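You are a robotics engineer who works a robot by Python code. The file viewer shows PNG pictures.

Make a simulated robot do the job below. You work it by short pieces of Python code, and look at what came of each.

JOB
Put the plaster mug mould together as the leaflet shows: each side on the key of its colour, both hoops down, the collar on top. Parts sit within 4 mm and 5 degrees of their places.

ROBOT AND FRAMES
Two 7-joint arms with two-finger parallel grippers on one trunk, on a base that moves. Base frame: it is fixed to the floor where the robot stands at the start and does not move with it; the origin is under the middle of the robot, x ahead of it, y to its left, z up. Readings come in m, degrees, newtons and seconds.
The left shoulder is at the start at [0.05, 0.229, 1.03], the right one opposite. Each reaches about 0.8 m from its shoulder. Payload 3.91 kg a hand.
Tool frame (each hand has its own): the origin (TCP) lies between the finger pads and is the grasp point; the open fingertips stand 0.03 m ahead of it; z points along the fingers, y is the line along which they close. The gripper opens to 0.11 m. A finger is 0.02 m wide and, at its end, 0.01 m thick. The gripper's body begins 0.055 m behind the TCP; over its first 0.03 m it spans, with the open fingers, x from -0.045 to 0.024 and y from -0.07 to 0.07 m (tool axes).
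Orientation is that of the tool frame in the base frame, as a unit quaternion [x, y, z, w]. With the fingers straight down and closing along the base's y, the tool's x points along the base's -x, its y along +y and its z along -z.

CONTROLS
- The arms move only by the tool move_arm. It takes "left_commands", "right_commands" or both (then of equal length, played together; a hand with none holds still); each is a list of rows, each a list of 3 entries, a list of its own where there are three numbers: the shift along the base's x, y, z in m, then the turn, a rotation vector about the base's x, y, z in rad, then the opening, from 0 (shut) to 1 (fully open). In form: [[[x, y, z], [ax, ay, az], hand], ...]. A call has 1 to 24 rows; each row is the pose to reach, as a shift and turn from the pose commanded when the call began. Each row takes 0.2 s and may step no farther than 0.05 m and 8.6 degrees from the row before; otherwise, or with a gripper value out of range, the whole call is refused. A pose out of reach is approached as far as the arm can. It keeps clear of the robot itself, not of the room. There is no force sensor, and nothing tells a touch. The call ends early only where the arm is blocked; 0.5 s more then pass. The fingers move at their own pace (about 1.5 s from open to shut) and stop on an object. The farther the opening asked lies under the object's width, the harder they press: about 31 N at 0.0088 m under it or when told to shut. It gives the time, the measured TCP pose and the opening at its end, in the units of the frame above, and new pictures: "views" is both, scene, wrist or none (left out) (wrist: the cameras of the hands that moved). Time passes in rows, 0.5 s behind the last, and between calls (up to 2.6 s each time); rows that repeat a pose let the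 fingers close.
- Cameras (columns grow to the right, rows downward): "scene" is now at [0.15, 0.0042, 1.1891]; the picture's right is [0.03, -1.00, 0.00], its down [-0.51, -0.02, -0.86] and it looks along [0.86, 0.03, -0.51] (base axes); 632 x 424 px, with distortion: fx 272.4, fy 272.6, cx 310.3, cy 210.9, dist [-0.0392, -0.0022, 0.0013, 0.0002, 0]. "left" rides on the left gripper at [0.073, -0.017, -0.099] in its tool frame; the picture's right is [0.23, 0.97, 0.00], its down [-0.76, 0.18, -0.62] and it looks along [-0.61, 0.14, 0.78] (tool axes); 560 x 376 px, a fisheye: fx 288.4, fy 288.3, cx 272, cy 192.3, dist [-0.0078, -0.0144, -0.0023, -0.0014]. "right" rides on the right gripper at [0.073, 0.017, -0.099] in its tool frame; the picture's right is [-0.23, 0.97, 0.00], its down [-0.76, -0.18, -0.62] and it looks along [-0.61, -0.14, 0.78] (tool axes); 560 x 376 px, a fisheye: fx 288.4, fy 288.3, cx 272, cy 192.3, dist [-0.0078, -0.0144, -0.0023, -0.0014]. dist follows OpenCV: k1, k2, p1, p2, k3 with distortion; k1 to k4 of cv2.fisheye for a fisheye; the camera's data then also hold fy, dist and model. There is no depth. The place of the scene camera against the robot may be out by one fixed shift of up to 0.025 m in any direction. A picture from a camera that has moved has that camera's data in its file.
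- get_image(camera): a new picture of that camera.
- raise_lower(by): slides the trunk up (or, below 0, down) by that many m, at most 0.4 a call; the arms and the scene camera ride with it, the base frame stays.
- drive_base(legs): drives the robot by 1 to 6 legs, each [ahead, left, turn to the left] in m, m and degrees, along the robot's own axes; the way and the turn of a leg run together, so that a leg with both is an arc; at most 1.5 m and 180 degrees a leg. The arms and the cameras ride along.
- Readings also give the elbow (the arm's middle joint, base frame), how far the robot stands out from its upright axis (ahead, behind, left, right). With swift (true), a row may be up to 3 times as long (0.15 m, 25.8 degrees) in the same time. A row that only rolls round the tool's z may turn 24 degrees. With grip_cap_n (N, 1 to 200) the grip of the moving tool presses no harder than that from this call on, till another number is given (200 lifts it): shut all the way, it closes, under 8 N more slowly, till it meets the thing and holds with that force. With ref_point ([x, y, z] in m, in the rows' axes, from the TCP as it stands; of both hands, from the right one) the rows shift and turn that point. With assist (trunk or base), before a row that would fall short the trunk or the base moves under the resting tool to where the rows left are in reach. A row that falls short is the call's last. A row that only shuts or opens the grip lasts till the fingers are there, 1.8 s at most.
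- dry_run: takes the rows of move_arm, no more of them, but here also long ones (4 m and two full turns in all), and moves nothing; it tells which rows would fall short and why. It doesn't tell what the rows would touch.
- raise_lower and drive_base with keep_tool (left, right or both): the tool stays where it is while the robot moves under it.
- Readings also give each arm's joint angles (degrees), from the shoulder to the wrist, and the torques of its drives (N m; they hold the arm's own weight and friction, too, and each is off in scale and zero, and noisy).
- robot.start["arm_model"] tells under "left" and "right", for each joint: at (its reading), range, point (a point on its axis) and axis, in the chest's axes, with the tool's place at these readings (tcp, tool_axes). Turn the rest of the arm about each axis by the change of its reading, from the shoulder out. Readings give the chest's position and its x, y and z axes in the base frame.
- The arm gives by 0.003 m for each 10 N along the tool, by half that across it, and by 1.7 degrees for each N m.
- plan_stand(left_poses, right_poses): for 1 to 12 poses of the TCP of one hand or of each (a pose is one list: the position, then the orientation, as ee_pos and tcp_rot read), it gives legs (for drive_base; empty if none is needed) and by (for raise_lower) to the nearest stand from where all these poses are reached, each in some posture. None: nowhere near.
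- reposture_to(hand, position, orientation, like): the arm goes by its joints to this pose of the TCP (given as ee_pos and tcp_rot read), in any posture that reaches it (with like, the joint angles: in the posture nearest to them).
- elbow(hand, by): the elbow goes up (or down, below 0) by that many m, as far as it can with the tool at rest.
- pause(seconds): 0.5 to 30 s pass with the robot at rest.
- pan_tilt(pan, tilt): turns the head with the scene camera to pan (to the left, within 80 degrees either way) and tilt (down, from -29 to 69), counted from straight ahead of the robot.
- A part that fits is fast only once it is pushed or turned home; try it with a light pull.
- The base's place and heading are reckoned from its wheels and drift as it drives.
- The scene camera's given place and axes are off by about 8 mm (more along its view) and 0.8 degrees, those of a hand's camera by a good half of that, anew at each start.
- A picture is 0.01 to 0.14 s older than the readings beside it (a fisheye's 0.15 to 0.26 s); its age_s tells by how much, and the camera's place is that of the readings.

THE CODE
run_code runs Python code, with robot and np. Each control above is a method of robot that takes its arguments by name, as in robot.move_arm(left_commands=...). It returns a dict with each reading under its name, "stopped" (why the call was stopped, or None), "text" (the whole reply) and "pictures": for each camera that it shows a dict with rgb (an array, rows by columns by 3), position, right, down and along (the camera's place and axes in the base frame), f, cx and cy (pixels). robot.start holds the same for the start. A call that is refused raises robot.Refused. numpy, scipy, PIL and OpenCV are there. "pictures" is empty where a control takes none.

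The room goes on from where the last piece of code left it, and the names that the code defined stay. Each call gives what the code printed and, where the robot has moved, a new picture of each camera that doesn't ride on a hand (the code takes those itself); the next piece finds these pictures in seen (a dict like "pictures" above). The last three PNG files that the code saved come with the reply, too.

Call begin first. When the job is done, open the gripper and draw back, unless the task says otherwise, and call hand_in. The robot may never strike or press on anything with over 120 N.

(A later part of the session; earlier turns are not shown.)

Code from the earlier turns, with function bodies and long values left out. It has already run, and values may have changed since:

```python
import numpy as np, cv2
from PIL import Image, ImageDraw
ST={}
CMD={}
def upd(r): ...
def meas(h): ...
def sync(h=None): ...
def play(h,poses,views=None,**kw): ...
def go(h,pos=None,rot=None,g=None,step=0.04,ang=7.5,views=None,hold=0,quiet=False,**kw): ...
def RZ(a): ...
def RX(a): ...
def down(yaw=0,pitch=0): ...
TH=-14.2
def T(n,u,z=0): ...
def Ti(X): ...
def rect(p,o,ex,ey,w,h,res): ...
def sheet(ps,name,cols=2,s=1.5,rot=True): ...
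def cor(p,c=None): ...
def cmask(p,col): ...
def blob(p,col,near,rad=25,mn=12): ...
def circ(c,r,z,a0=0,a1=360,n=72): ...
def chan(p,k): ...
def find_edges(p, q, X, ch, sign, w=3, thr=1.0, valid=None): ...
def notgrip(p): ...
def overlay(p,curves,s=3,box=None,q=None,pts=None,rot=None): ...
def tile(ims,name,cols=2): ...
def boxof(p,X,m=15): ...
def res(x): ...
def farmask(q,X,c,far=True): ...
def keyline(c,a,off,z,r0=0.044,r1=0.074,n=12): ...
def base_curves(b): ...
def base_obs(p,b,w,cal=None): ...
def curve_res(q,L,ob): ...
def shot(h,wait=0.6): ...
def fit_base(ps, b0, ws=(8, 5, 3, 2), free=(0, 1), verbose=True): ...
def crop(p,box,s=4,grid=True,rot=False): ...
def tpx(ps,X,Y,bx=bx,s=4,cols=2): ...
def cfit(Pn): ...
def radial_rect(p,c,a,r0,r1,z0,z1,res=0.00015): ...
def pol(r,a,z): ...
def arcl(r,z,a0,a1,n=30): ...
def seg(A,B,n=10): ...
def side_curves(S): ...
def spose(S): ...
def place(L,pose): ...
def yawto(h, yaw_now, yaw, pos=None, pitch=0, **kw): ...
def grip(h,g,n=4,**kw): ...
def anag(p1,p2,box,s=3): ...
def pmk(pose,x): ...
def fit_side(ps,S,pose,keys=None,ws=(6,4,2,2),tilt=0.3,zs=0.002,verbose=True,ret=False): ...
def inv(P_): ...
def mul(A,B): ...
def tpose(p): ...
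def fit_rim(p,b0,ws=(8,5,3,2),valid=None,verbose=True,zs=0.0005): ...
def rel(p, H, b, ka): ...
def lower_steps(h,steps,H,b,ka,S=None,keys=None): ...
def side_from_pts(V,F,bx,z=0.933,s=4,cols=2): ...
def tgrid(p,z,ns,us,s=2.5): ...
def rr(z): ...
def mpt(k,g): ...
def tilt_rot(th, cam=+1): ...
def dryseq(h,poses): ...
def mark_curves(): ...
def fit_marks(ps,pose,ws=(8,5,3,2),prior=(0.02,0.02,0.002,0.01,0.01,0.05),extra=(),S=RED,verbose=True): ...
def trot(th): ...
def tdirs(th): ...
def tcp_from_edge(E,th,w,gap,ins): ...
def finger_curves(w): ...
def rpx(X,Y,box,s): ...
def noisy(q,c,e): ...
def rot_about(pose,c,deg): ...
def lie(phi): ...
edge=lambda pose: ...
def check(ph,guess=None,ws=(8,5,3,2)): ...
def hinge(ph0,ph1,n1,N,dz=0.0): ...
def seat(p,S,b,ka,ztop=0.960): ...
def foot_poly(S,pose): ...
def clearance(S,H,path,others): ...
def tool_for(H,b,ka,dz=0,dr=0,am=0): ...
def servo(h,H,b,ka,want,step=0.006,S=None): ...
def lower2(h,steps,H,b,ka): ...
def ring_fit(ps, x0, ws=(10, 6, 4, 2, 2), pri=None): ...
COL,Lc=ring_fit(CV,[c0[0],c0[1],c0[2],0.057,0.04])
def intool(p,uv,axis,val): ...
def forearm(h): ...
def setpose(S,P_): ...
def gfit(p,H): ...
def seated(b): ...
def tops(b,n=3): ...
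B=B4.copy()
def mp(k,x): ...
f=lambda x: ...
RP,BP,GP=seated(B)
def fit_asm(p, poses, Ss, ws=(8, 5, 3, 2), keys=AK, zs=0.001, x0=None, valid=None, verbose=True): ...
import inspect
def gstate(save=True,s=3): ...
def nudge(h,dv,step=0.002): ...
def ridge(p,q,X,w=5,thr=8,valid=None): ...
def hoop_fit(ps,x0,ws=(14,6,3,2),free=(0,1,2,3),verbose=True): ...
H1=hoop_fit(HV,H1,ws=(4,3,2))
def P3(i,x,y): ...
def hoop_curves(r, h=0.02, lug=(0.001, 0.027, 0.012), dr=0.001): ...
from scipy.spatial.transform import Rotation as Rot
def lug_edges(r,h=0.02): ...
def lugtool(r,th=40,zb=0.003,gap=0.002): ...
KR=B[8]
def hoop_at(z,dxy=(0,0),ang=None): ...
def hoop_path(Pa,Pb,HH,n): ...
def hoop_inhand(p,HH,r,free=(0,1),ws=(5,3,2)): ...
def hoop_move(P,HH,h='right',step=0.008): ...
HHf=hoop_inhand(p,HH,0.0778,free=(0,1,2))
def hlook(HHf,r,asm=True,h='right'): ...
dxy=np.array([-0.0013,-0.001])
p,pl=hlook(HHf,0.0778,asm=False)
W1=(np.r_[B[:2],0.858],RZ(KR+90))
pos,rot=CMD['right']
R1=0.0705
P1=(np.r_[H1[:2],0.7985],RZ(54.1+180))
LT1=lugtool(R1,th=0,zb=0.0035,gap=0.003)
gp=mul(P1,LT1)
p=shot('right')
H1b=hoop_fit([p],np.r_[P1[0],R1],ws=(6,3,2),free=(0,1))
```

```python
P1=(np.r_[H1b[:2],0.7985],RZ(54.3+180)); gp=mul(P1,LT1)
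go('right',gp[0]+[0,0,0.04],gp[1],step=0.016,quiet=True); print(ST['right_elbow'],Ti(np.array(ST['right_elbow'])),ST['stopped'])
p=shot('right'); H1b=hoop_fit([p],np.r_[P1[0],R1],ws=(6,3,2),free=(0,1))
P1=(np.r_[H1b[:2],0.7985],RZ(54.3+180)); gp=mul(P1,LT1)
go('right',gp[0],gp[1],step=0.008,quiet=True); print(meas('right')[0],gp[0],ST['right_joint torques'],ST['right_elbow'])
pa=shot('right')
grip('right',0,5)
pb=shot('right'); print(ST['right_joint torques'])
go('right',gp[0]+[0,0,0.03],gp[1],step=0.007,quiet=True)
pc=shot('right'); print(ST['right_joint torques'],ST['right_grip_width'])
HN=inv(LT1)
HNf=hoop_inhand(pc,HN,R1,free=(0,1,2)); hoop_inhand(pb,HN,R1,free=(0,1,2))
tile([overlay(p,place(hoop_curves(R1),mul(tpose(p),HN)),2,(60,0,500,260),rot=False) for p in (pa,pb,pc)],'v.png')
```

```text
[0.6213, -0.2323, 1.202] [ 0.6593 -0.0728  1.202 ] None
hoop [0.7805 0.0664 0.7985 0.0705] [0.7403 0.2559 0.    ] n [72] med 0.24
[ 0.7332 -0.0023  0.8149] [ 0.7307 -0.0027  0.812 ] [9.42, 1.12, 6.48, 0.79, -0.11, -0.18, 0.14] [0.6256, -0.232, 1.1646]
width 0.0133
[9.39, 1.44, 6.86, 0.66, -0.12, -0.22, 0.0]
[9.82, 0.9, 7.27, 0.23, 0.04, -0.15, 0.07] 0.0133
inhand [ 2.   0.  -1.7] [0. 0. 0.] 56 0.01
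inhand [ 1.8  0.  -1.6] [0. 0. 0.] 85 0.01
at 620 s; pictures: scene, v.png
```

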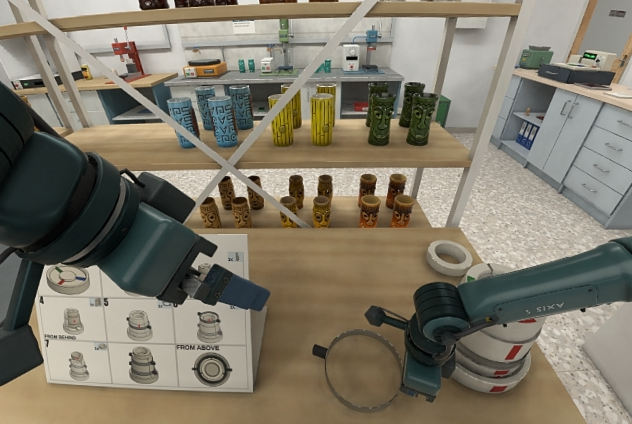

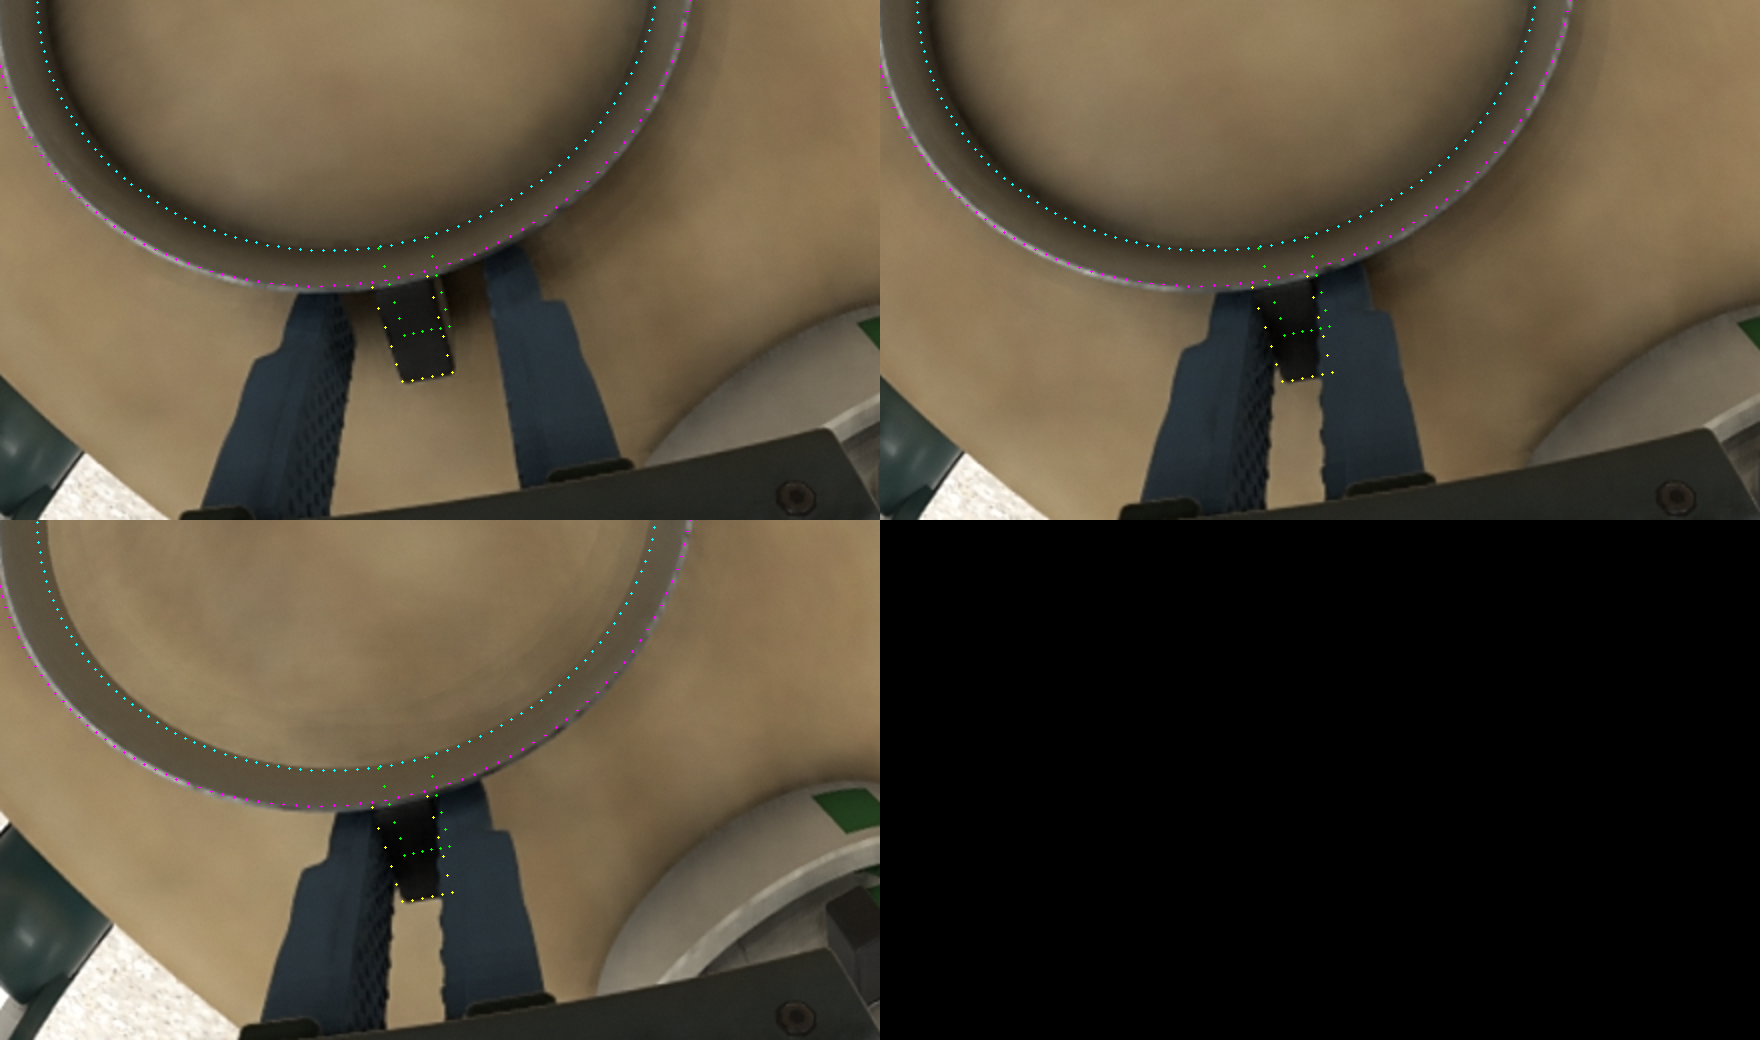

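```python
Pa=mul(CMD['right'],HNf); Pb=(np.r_[Pa[0][:2],1.02],Pa[1])
play('right',hoop_path(Pa,Pb,HNf,10)); print(ST['stopped'],ST['right_elbow'],ST['right_joint angles'])
pth=hoop_path(Pb,hoop_at(1.02,dxy),HNf,16)
dryseq('right',[(a,b) for a,b,_ in pth])
play('right',pth); print(ST['stopped'],ST['right_elbow'],ST['right_joint angles'],meas('right')[0],CMD['right'][0])
go('left',T(0.69,0.30,1.10),down(TH-55,38),quiet=True); go('left',T(0.70,0.20,1.01),down(TH-62,42),step=0.03,quiet=True)
hoop_move(hoop_at(0.995,dxy),HNf,step=0.006)
p,pl=hlook(HNf,R1); HNf=hoop_inhand(p,HN,R1,free=(0,1,2))
Ph=mul(tpose(p),HNf)
tile([overlay(p,place(hoop_curves(R1),Ph)+tops(B),2,(60,0,500,300),rot=False),overlay(pl,place(hoop_curves(R1),Ph)+tops(B),3,(120,0,413,200),rot=True)],'v2.png')
```

```text
None [0.5771, -0.2553, 1.277] [112.9, 48.7, -109.0, 128.5, -79.0, 80.0, 7.7]
every row is in reach
None [0.4536, -0.2972, 1.2289] [110.3, 73.9, -110.0, 98.4, -84.9, 89.1, -65.6] [ 0.7557 -0.2712  1.0366] [ 0.7541 -0.2707  1.0352]
asm [ 0.  -0.2 -0.8] 0.01 n 122 med 0.27
hoop-mould [ -0.1   0.4 996.8]
hoop [ -0.    0.2 996. ] [  -0.17   -0.06 -105.32] tq [8.8, -2.88, 9.55, -0.93, 0.15, -0.09, 0.13]
inhand [ 1.4  0.1 -1.2] [0. 0. 0.] 35 0.18
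at 631 s; pictures: scene, v.png, v2.png
```

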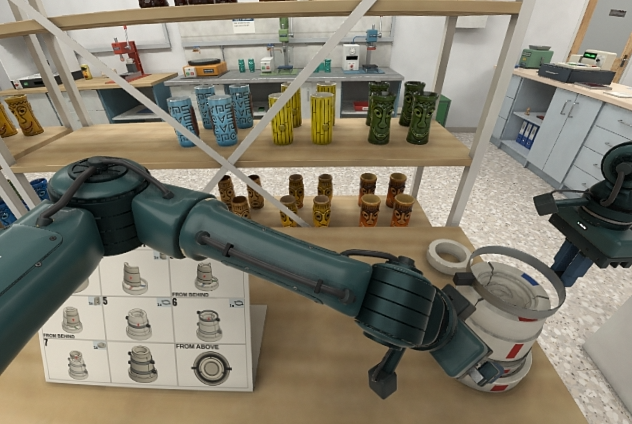

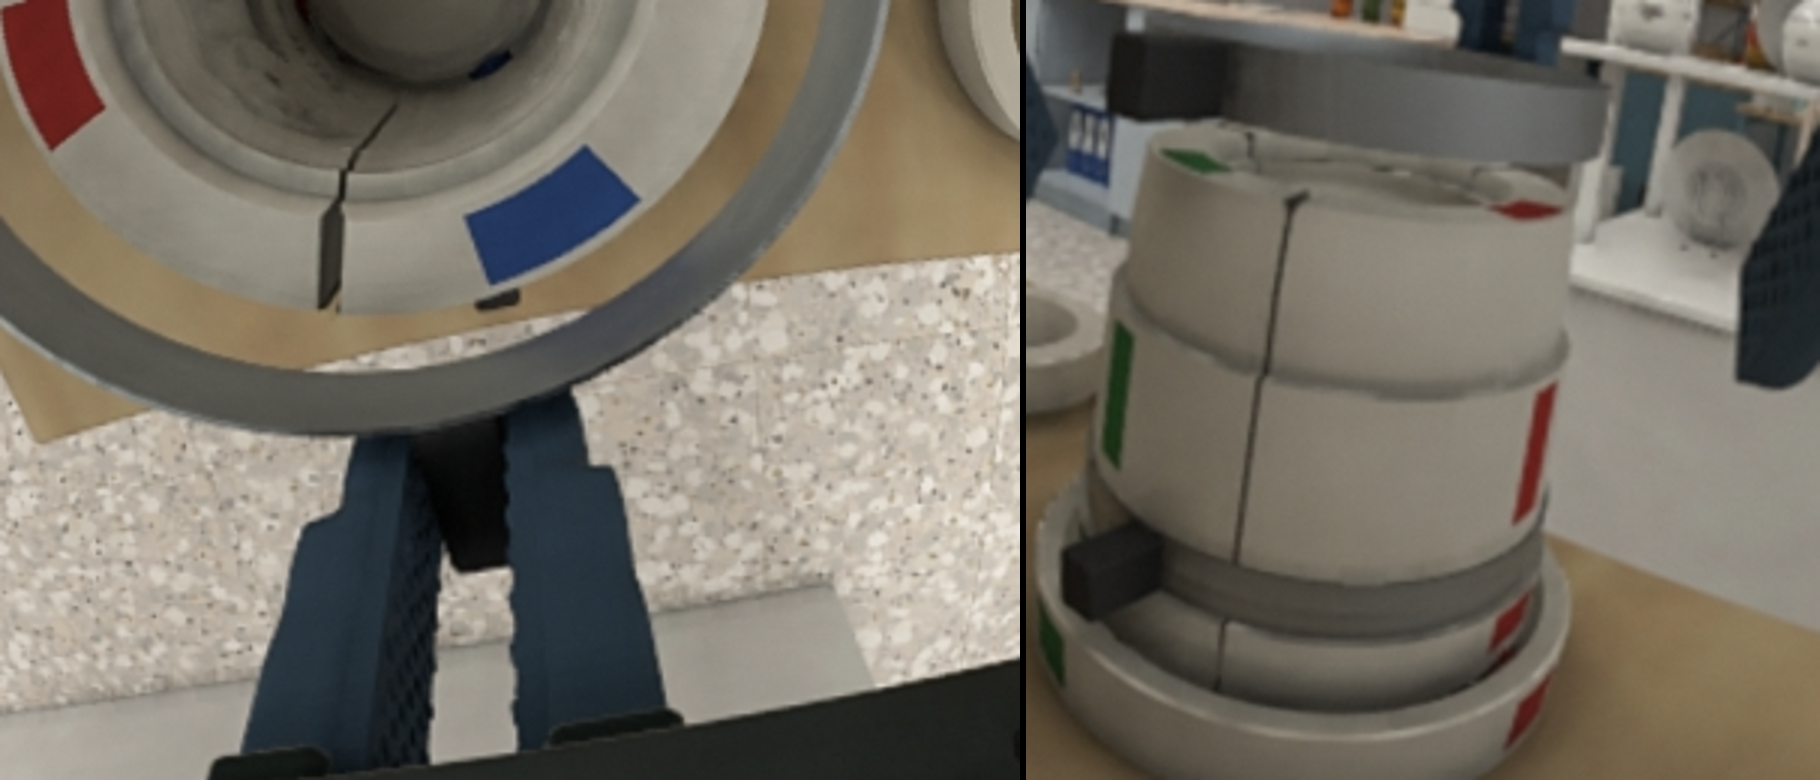

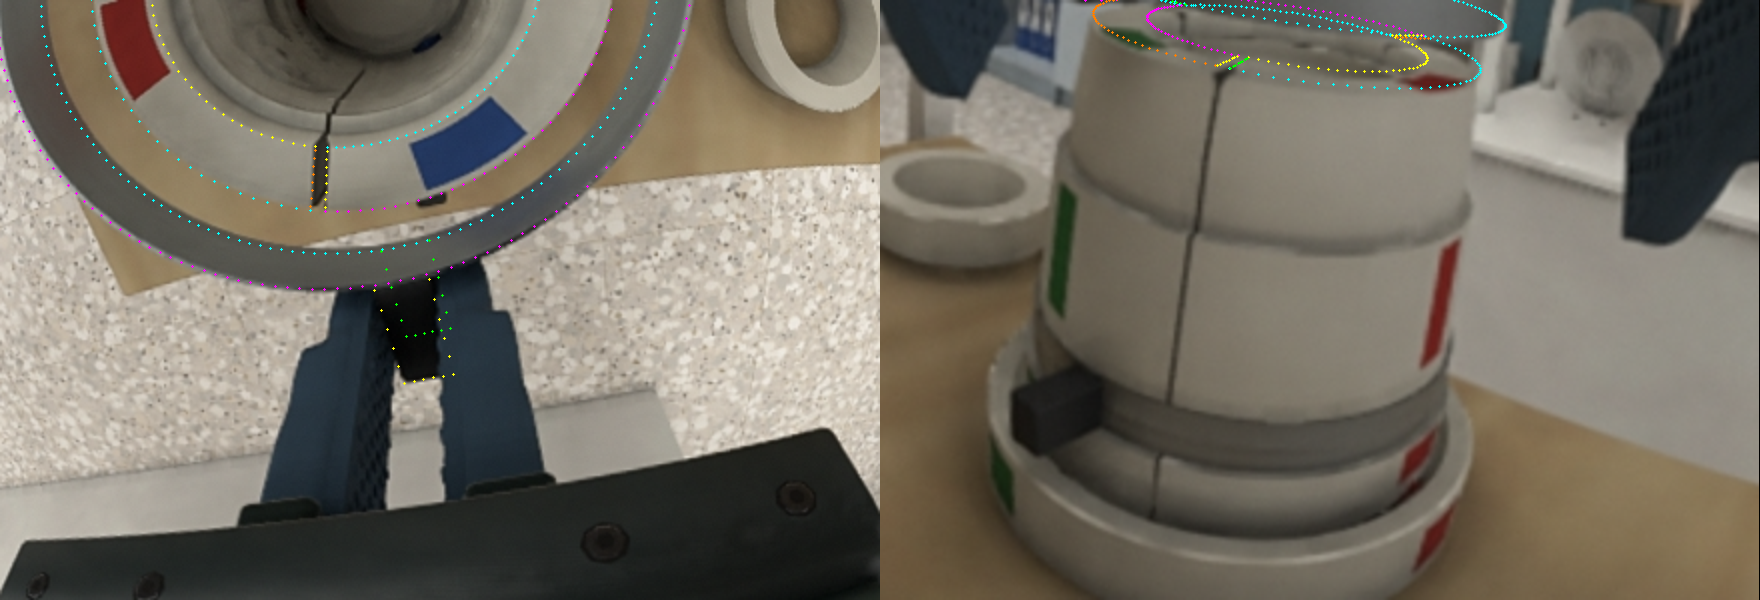

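```python
HNf=hoop_inhand(pc,HN,R1,free=(0,1,2))
def hlook(HHf,r,asm=True,h='right'):
    p=shot(h); pl=shot('left',0); Ph=mul(tpose(p),HHf); La=[]
    if asm:
        x,La=fit_asm(p,[spose(RP),spose(BP),spose(GP)],[RP,BP,GP])
        print('hoop-mould',((Ph[0]-np.r_[B[:2],0]-x[:3])*1e3).round(1))
    print('hoop',((Ph[0]-np.r_[B[:2],0])*1e3).round(1),Ph[1].as_euler('xyz',degrees=True).round(2),'tq',ST['right_joint torques'])
    a=Image.fromarray(p['rgb']).crop((50,0,450,260)).resize((1100,715),Image.BICUBIC)
    b=Image.fromarray(pl['rgb']).rotate(180).crop((160,140,400,376)).resize((727,715),Image.BICUBIC)
    W=Image.new('RGB',(1833,715)); W.paste(a,(0,0)); W.paste(b,(1106,0)); W.save('v.png'); return p,pl
for z in (0.984,0.974,0.965):
    hoop_move(hoop_at(z,dxy),HNf,step=0.003); p,pl=hlook(HNf,R1)
    if ST['right_joint torques'][0]<7.5: break
```

```text
inhand [ 2.   0.  -1.7] [0. 0. 0.] 56 0.01
asm [-0.5 -1.9 -0.2] -0.08 n 136 med 0.29
hoop-mould [  0.4   0.7 986. ]
hoop [ -0.1  -1.2 985.8] [  -0.22   -0.16 -105.33] tq [8.46, -2.25, 9.07, -1.02, 0.13, -0.14, 0.07]
asm [-0.1  0.3 -0.6] -0.11 n 106 med 0.32
hoop-mould [  0.5   0.2 975.8]
hoop [  0.4   0.5 975.2] [  -0.2    -0.19 -105.44] tq [8.89, -2.24, 9.42, -1.16, 0.14, -0.17, 0.1]
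asm [ 0.3 -0.4 -1.1] -0.13 n 140 med 0.19
hoop-mould [  0.7   0.4 966.7]
hoop [  1.1  -0.1 965.6] [  -0.14   -0.2  -105.45] tq [8.82, -1.75, 9.22, -1.25, 0.1, -0.12, 0.14]
at 636 s; pictures: scene, v.png
```

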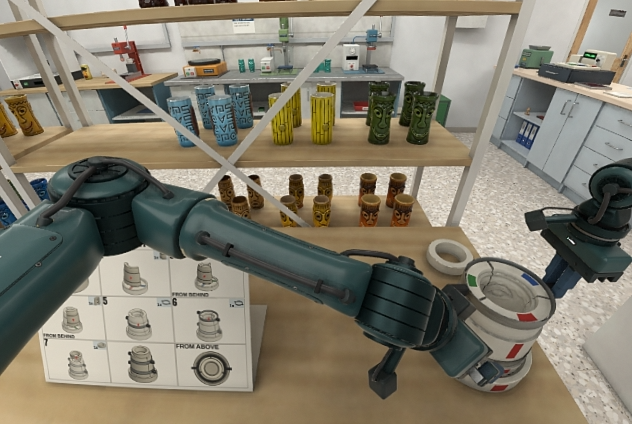

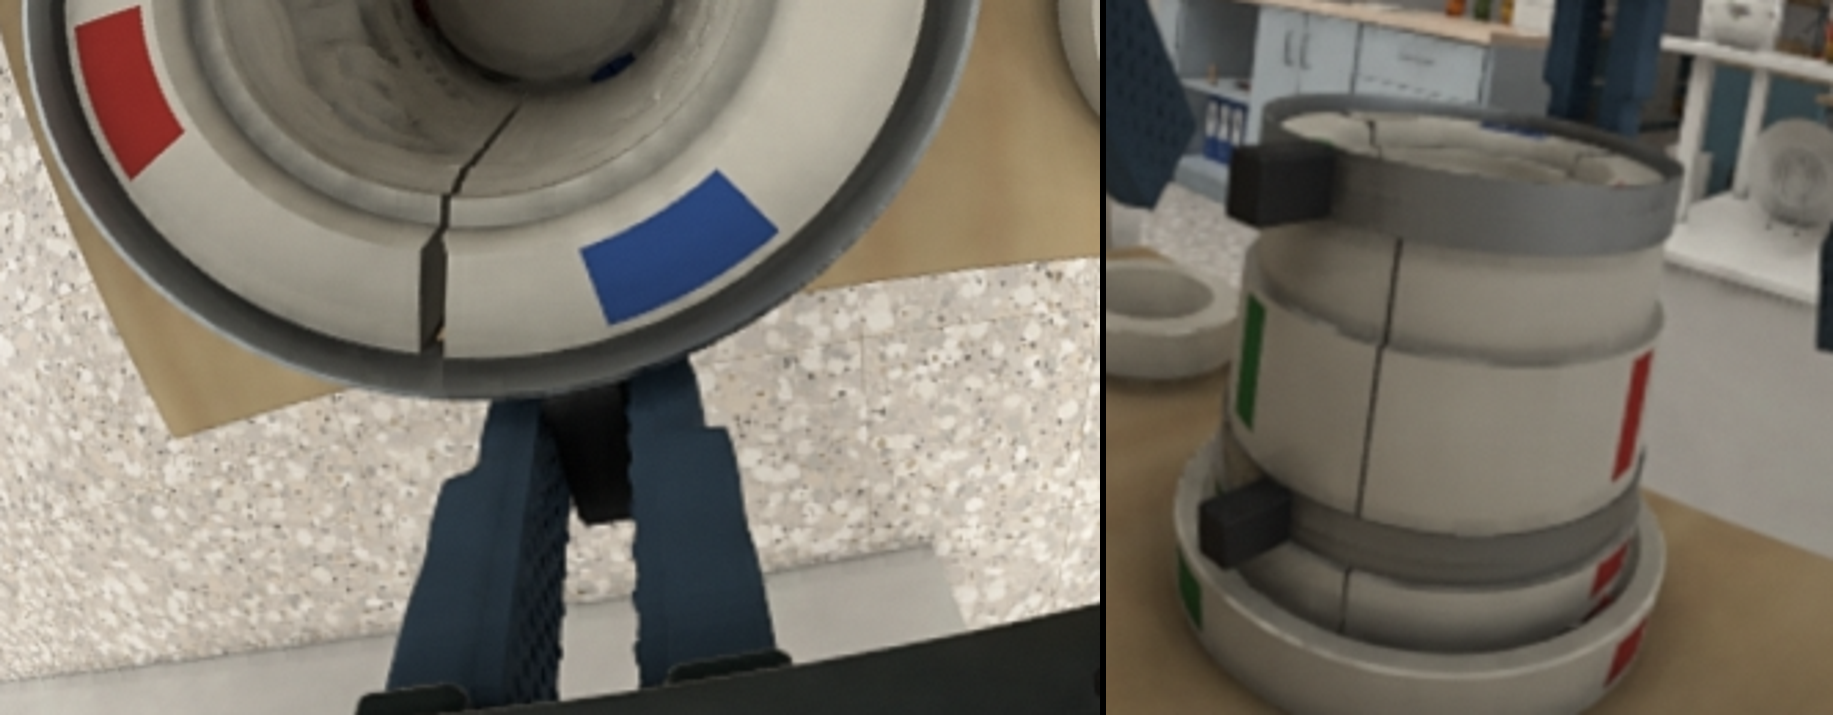

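```python
dxy2=dxy+[-0.0005,-0.0003]
for z in (0.955,0.947,0.941,0.938,0.935,0.932,0.930):
    hoop_move(hoop_at(z,dxy2),HNf,step=0.0025); p,pl=hlook(HNf,R1,asm=False)
    tq=ST['right_joint torques']
    if tq[0]<7.6 or tq[2]<7.6: break
```

```text
hoop [  0.3  -0.4 955.7] [  -0.09   -0.08 -105.44] tq [8.63, -2.74, 9.35, -1.04, 0.12, -0.11, 0.1]
hoop [ -0.5  -0.4 947.6] [  -0.21   -0.18 -105.36] tq [8.81, -1.5, 9.54, -0.96, 0.09, -0.1, 0.1]
hoop [  0.8  -1.4 942.8] [  -0.14   -0.14 -105.35] tq [8.69, -1.63, 9.25, -0.76, 0.12, -0.09, 0.09]
hoop [  0.8  -1.  939.4] [  -0.14   -0.22 -105.4 ] tq [9.04, -1.91, 9.23, -0.84, 0.12, -0.11, 0.09]
hoop [ -0.8  -1.1 936.4] [  -0.23   -0.1  -105.31] tq [8.68, -1.3, 9.34, -1.2, 0.14, -0.1, 0.1]
hoop [  0.8  -0.6 933.6] [   0.05   -0.11 -105.29] tq [8.1, -1.2, 8.09, -1.2, 0.11, 0.04, 0.09]
hoop [  0.8  -0.6 933.6] [   0.05   -0.08 -105.29] tq [6.6, -1.2, 7.04, -0.68, 0.06, -0.25, 0.11]
at 646 s; pictures: scene, v.png
```

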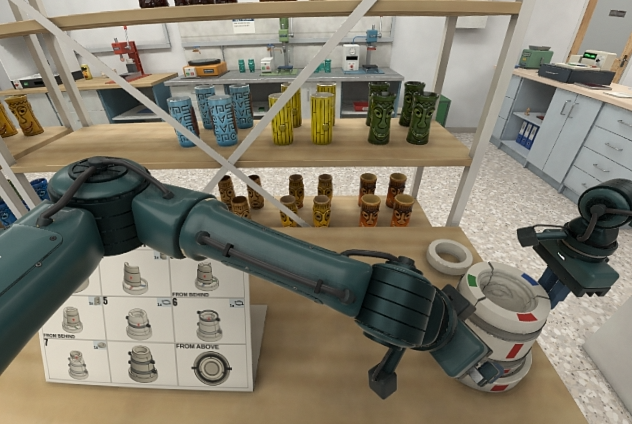

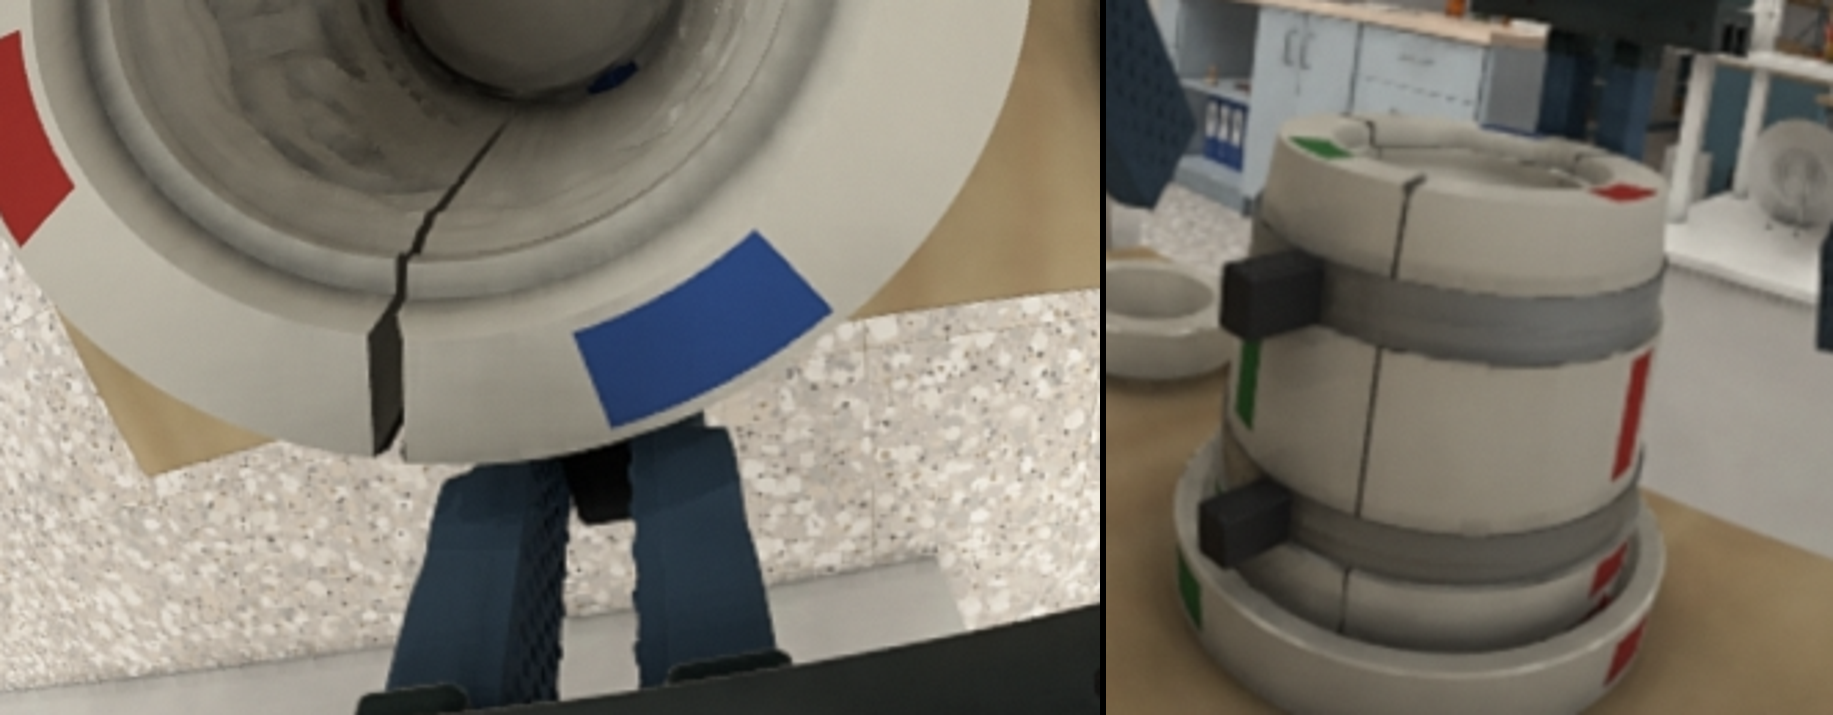

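```python
hoop_move(hoop_at(0.9325,dxy2),HNf,step=0.003)
grip('right',0.022/0.11,3); grip('right',0.04/0.11,3)
pos,rot=CMD['right']
go('right',pos+pol(0.008,KR+90,0.01),rot,step=0.005,quiet=True)
go('right',pos+pol(0.008,KR+90,0.11),rot,step=0.02,quiet=True)
pl=shot('left'); 
print(COL)
CV=[]
dryseq('right',[(T(0.92,-0.05,1.05),down(-105)),(T(0.96,-0.02,0.98),down(-105))])
go('right',T(0.92,-0.05,1.06),down(-105),quiet=True); print(ST['right_elbow'],Ti(np.array(ST['right_elbow'])))
go('right',T(0.97,-0.02,0.98),down(-105),step=0.03,quiet=True); print(ST['right_elbow'],Ti(np.array(ST['right_elbow'])),ST['right_joint angles']); CV.append(shot('right'))
tile([Image.fromarray(CV[0]['rgb']).resize((1120,752),Image.BICUBIC),Image.fromarray(pl['rgb']).rotate(180).crop((160,140,400,376)).resize((765,752),Image.BICUBIC)],'v.png',cols=1)
```

```text
width 0.0221
width 0.0403
[ 0.9934 -0.2899  0.8179  0.057   0.0398]
every row is in reach
[0.5805, -0.2583, 1.2576] [ 0.6261 -0.108   1.2576]
[0.6428, -0.2198, 1.2141] [ 0.6771 -0.0554  1.2141] [95.4, 36.5, -109.9, 49.0, -75.6, 80.6, -78.5]
at 655 s; pictures: scene, v.png
```

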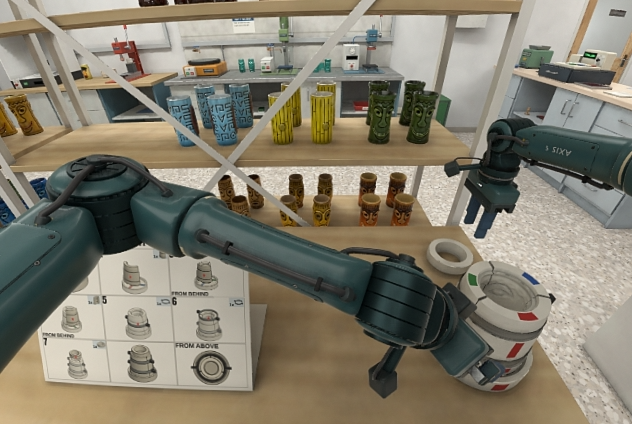

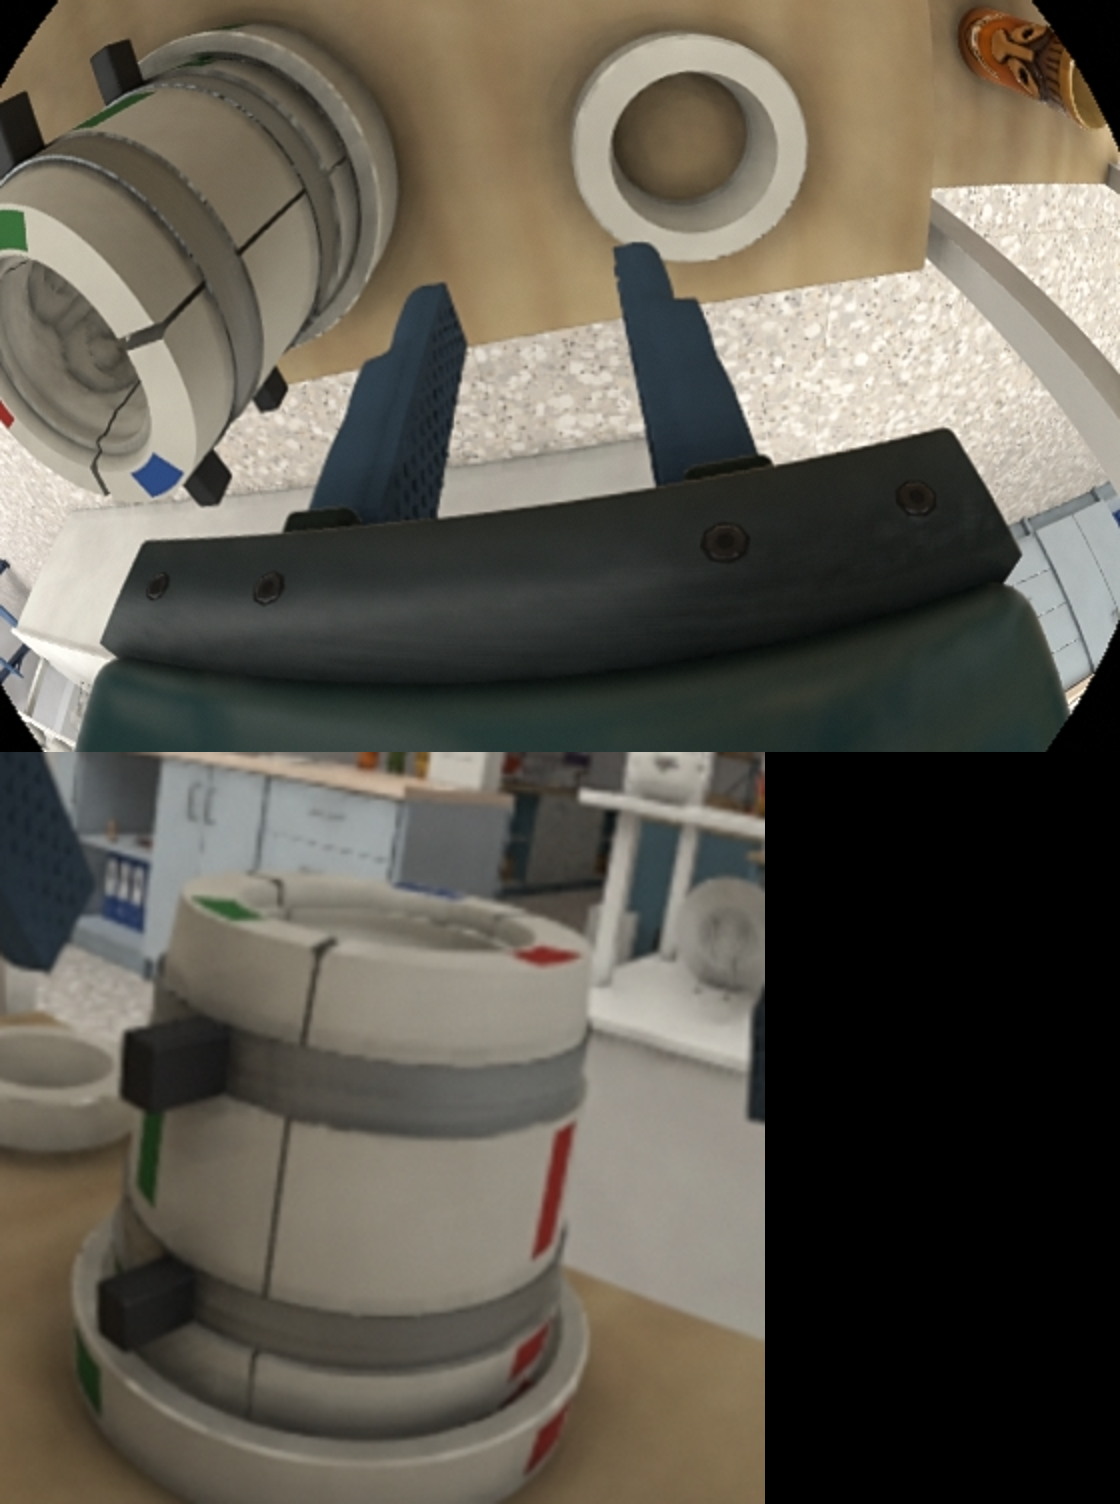

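```python
C,Lc=ring_fit(CV,np.r_[COL[0]+0.008,COL[1:]],pri=np.array([1,1,0.0003,0.0002,0.0002]))
ca=170+TH  # base angle of the grip point
CG=np.r_[C[:2],0]+pol(0.048,ca,0.829); cy=ca-270; print(Ti(CG),cy)
dryseq('right',[(CG+[0,0,0.12],down(cy)),(CG+[0,0,0.05],down(cy)),(CG,down(cy))])
go('right',CG+[0,0,0.10],down(cy),g=0.045/0.11,step=0.03,quiet=True); print(Ti(np.array(ST['right_elbow'])),ST['right_joint angles'],ST['stopped'])
CV.append(shot('right'))
C,Lc=ring_fit(CV[-1:],C,pri=np.array([1,1,0.0003,0.0002,0.0002]))
overlay(CV[-1],Lc,3,rot=False).save('v.png')
```

```text
ring [ 1.0011 -0.2879  0.8191  0.057   0.0399] [ 1.0411 -0.0335  0.    ] n 166 med 0.08
[ 0.9938 -0.0252  0.829 ] -114.19999999999999
right hand would fall short: row 3 (row 3: the arm is stretched; short by 0.03 m and 0.0 degrees; the last pose is in reach with the trunk moved by -0.05 m; with assist the robot looks for a place from which the rows are in reach)
[ 0.7028 -0.0051  1.1751] [86.8, 26.9, -108.4, 28.6, -73.5, 78.5, -79.6] None
ring [ 1.001  -0.2891  0.8191  0.0569  0.0399] [ 1.0414 -0.0347  0.    ] n 163 med 0.12
at 656 s; pictures: scene, v.png
```

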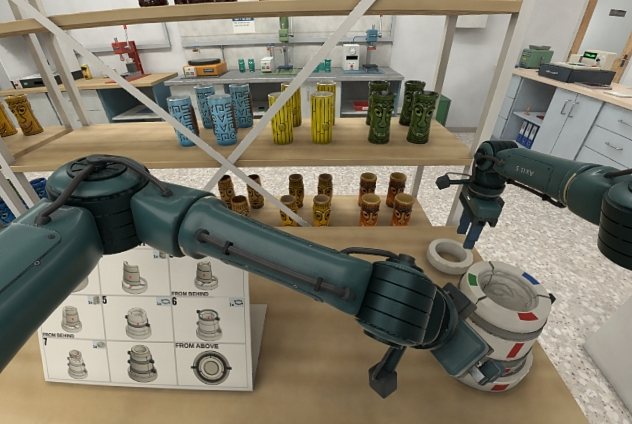

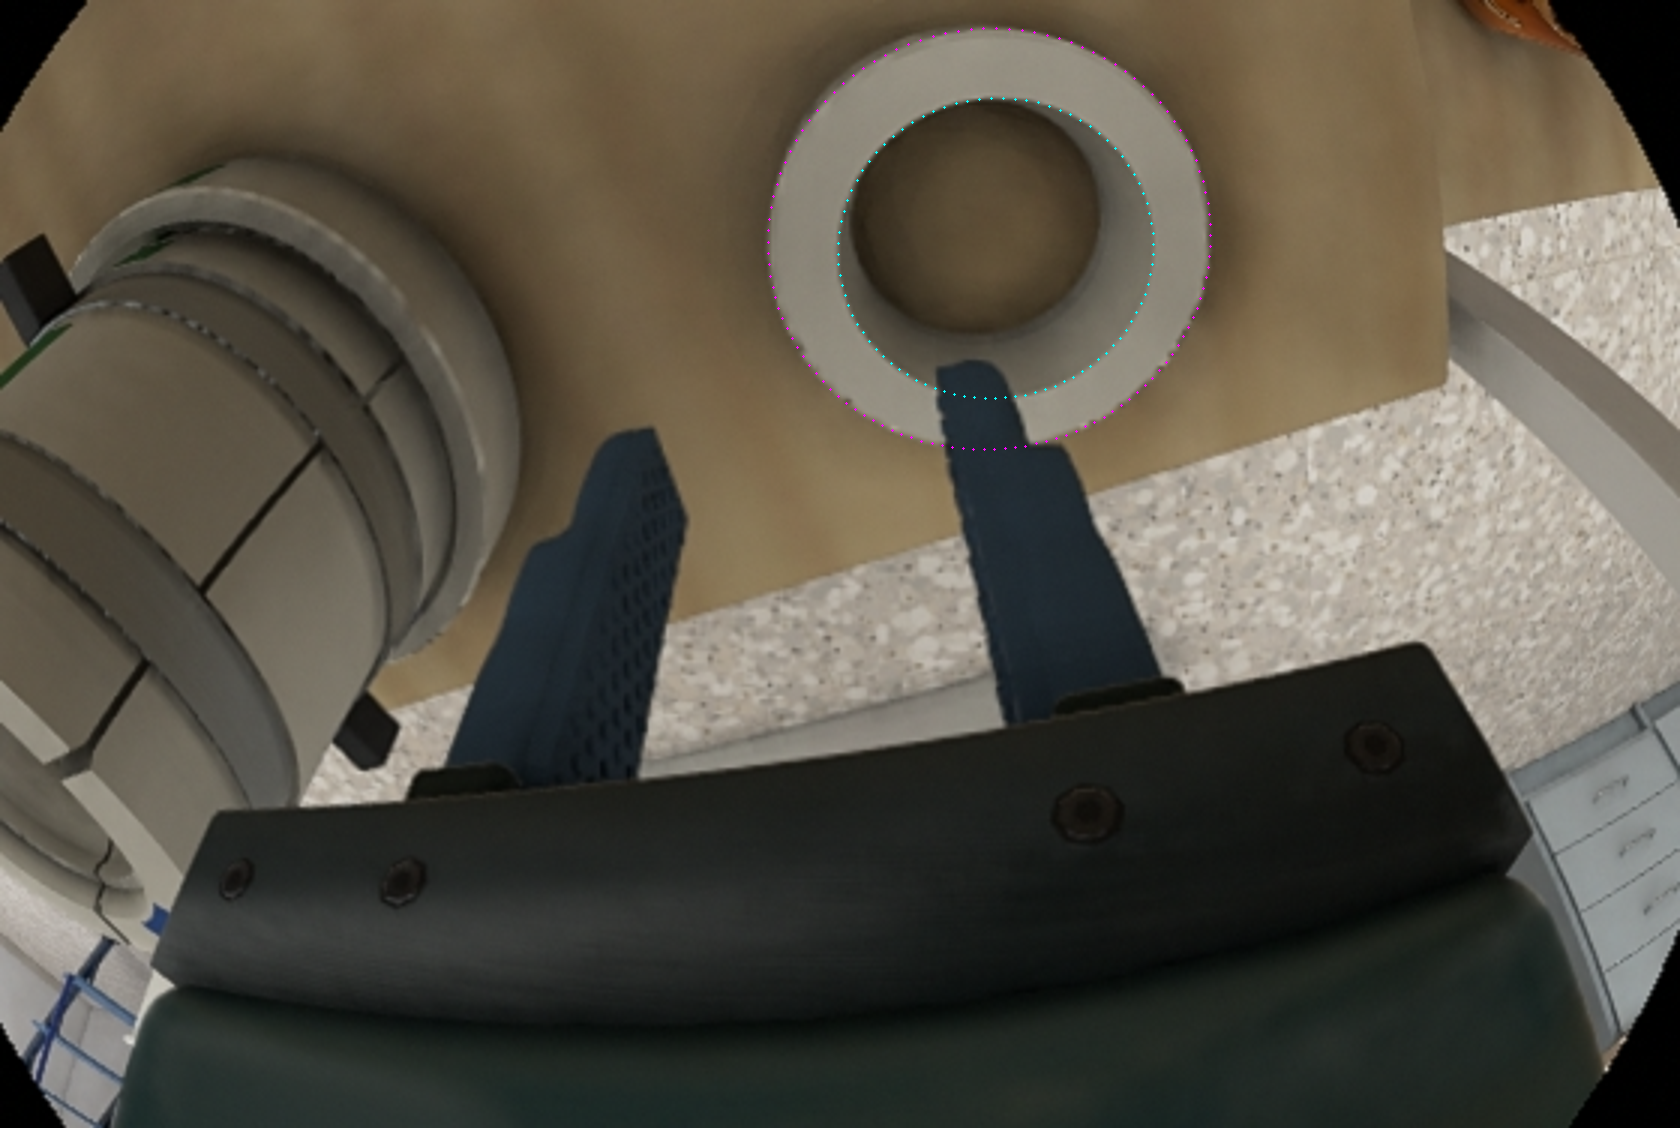

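```python
go('left',T(0.69,0.32,1.10),down(TH-50,38),quiet=True); go('left',T(0.68,0.45,1.17),down(TH-35,30),quiet=True)
print(ST['chest position'])
r=robot.raise_lower(by=-0.06,keep_tool='both'); upd(r); print(r['stopped'],ST['chest position'],Ti(np.array(ST['right_elbow'])),ST['left_elbow']); sync()
CG=np.r_[C[:2],0]+pol(0.048,ca,0.830)
dryseq('right',[(CG+[0,0,0.05],down(cy)),(CG,down(cy))])
go('right',CG+[0,0,0.045],down(cy),step=0.015,quiet=True); print(Ti(np.array(ST['right_elbow'])),ST['right_joint angles'],ST['stopped'],ST['chest position'])
p=shot('right'); C,Lc=ring_fit([p],C,pri=np.array([1,1,0.0003,0.0002,0.0002]))
overlay(p,Lc,2,rot=False).save('v.png')
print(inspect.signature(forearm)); print(forearm('right'))
```

```text
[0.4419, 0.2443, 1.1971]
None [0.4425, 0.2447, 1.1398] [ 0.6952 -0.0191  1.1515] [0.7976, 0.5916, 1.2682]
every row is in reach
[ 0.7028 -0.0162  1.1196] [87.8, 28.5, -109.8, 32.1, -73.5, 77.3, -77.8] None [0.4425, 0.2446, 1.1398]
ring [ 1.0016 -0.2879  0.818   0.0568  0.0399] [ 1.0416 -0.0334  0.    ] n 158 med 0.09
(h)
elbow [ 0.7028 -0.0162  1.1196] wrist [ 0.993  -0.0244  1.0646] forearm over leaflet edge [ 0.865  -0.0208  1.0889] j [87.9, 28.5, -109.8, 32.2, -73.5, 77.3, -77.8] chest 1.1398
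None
at 662 s; pictures: scene, v.png
```

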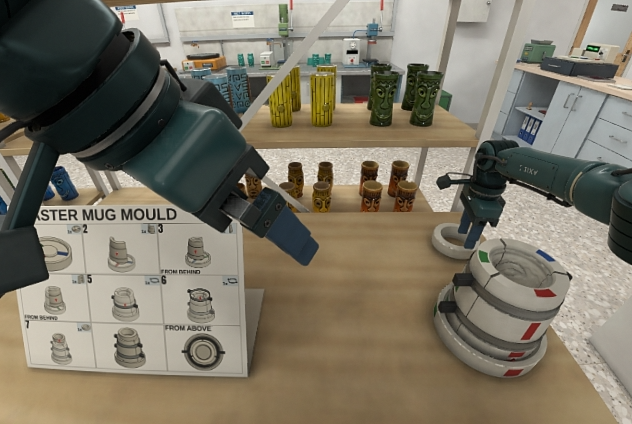

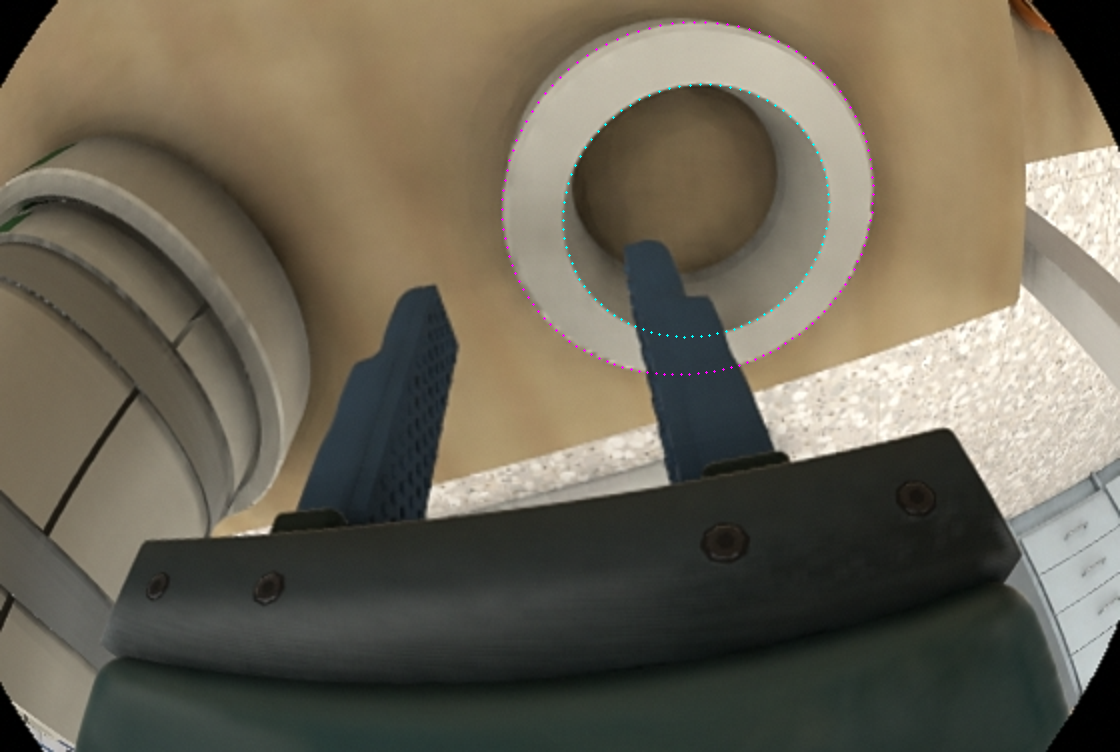

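```python
CG=np.r_[C[:2],0]+pol(0.0478,ca,0.829)
go('right',CG,down(cy),step=0.01,quiet=True); forearm('right'); print(meas('right')[0],CG,ST['stopped'])
pa=shot('right'); Ca,_=ring_fit([pa],C,pri=np.array([1,1,0.0003,0.0002,0.0002]))
grip('right',0,5)
pb=shot('right'); print(ST['right_joint torques'])
go('right',CG+[0,0,0.03],down(cy),step=0.007,quiet=True)
pc=shot('right'); print(ST['right_joint torques'],ST['right_grip_width'])
HC=mul(inv(tpose(pa)),(Ca[:3],Rot.identity()))
def col_curves(): return [circ([0,0],0.057,-0.002,n=120),circ([0,0],0.0399,0,n=90),circ([0,0],0.037,-0.038,n=90),circ([0,0],0.057,-0.03,n=120)]
tile([overlay(p,place(col_curves(),mul(tpose(p),HC)),3,(200,0,500,260),rot=False) for p in (pa,pc)],'v.png')
```

```text
elbow [0.7042 0.0056 1.0907] wrist [ 0.9931 -0.0232  1.018 ] forearm over leaflet edge [ 0.865  -0.0104  1.0502] j [81.7, 24.1, -108.7, 23.2, -72.8, 74.3, -82.0] chest 1.1398
[ 0.9573 -0.2678  0.828 ] [ 0.958  -0.2683  0.829 ] None
ring [ 1.0001 -0.288   0.8167  0.0568  0.0399] [ 1.0402 -0.0338  0.    ] n 160 med 0.15
width 0.0188
[14.41, 1.15, 3.35, -1.99, 0.21, -0.1, 0.03]
[15.52, 0.44, 4.52, -2.65, 0.01, -0.19, 0.08] 0.0187
at 668 s; pictures: scene, v.png
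```

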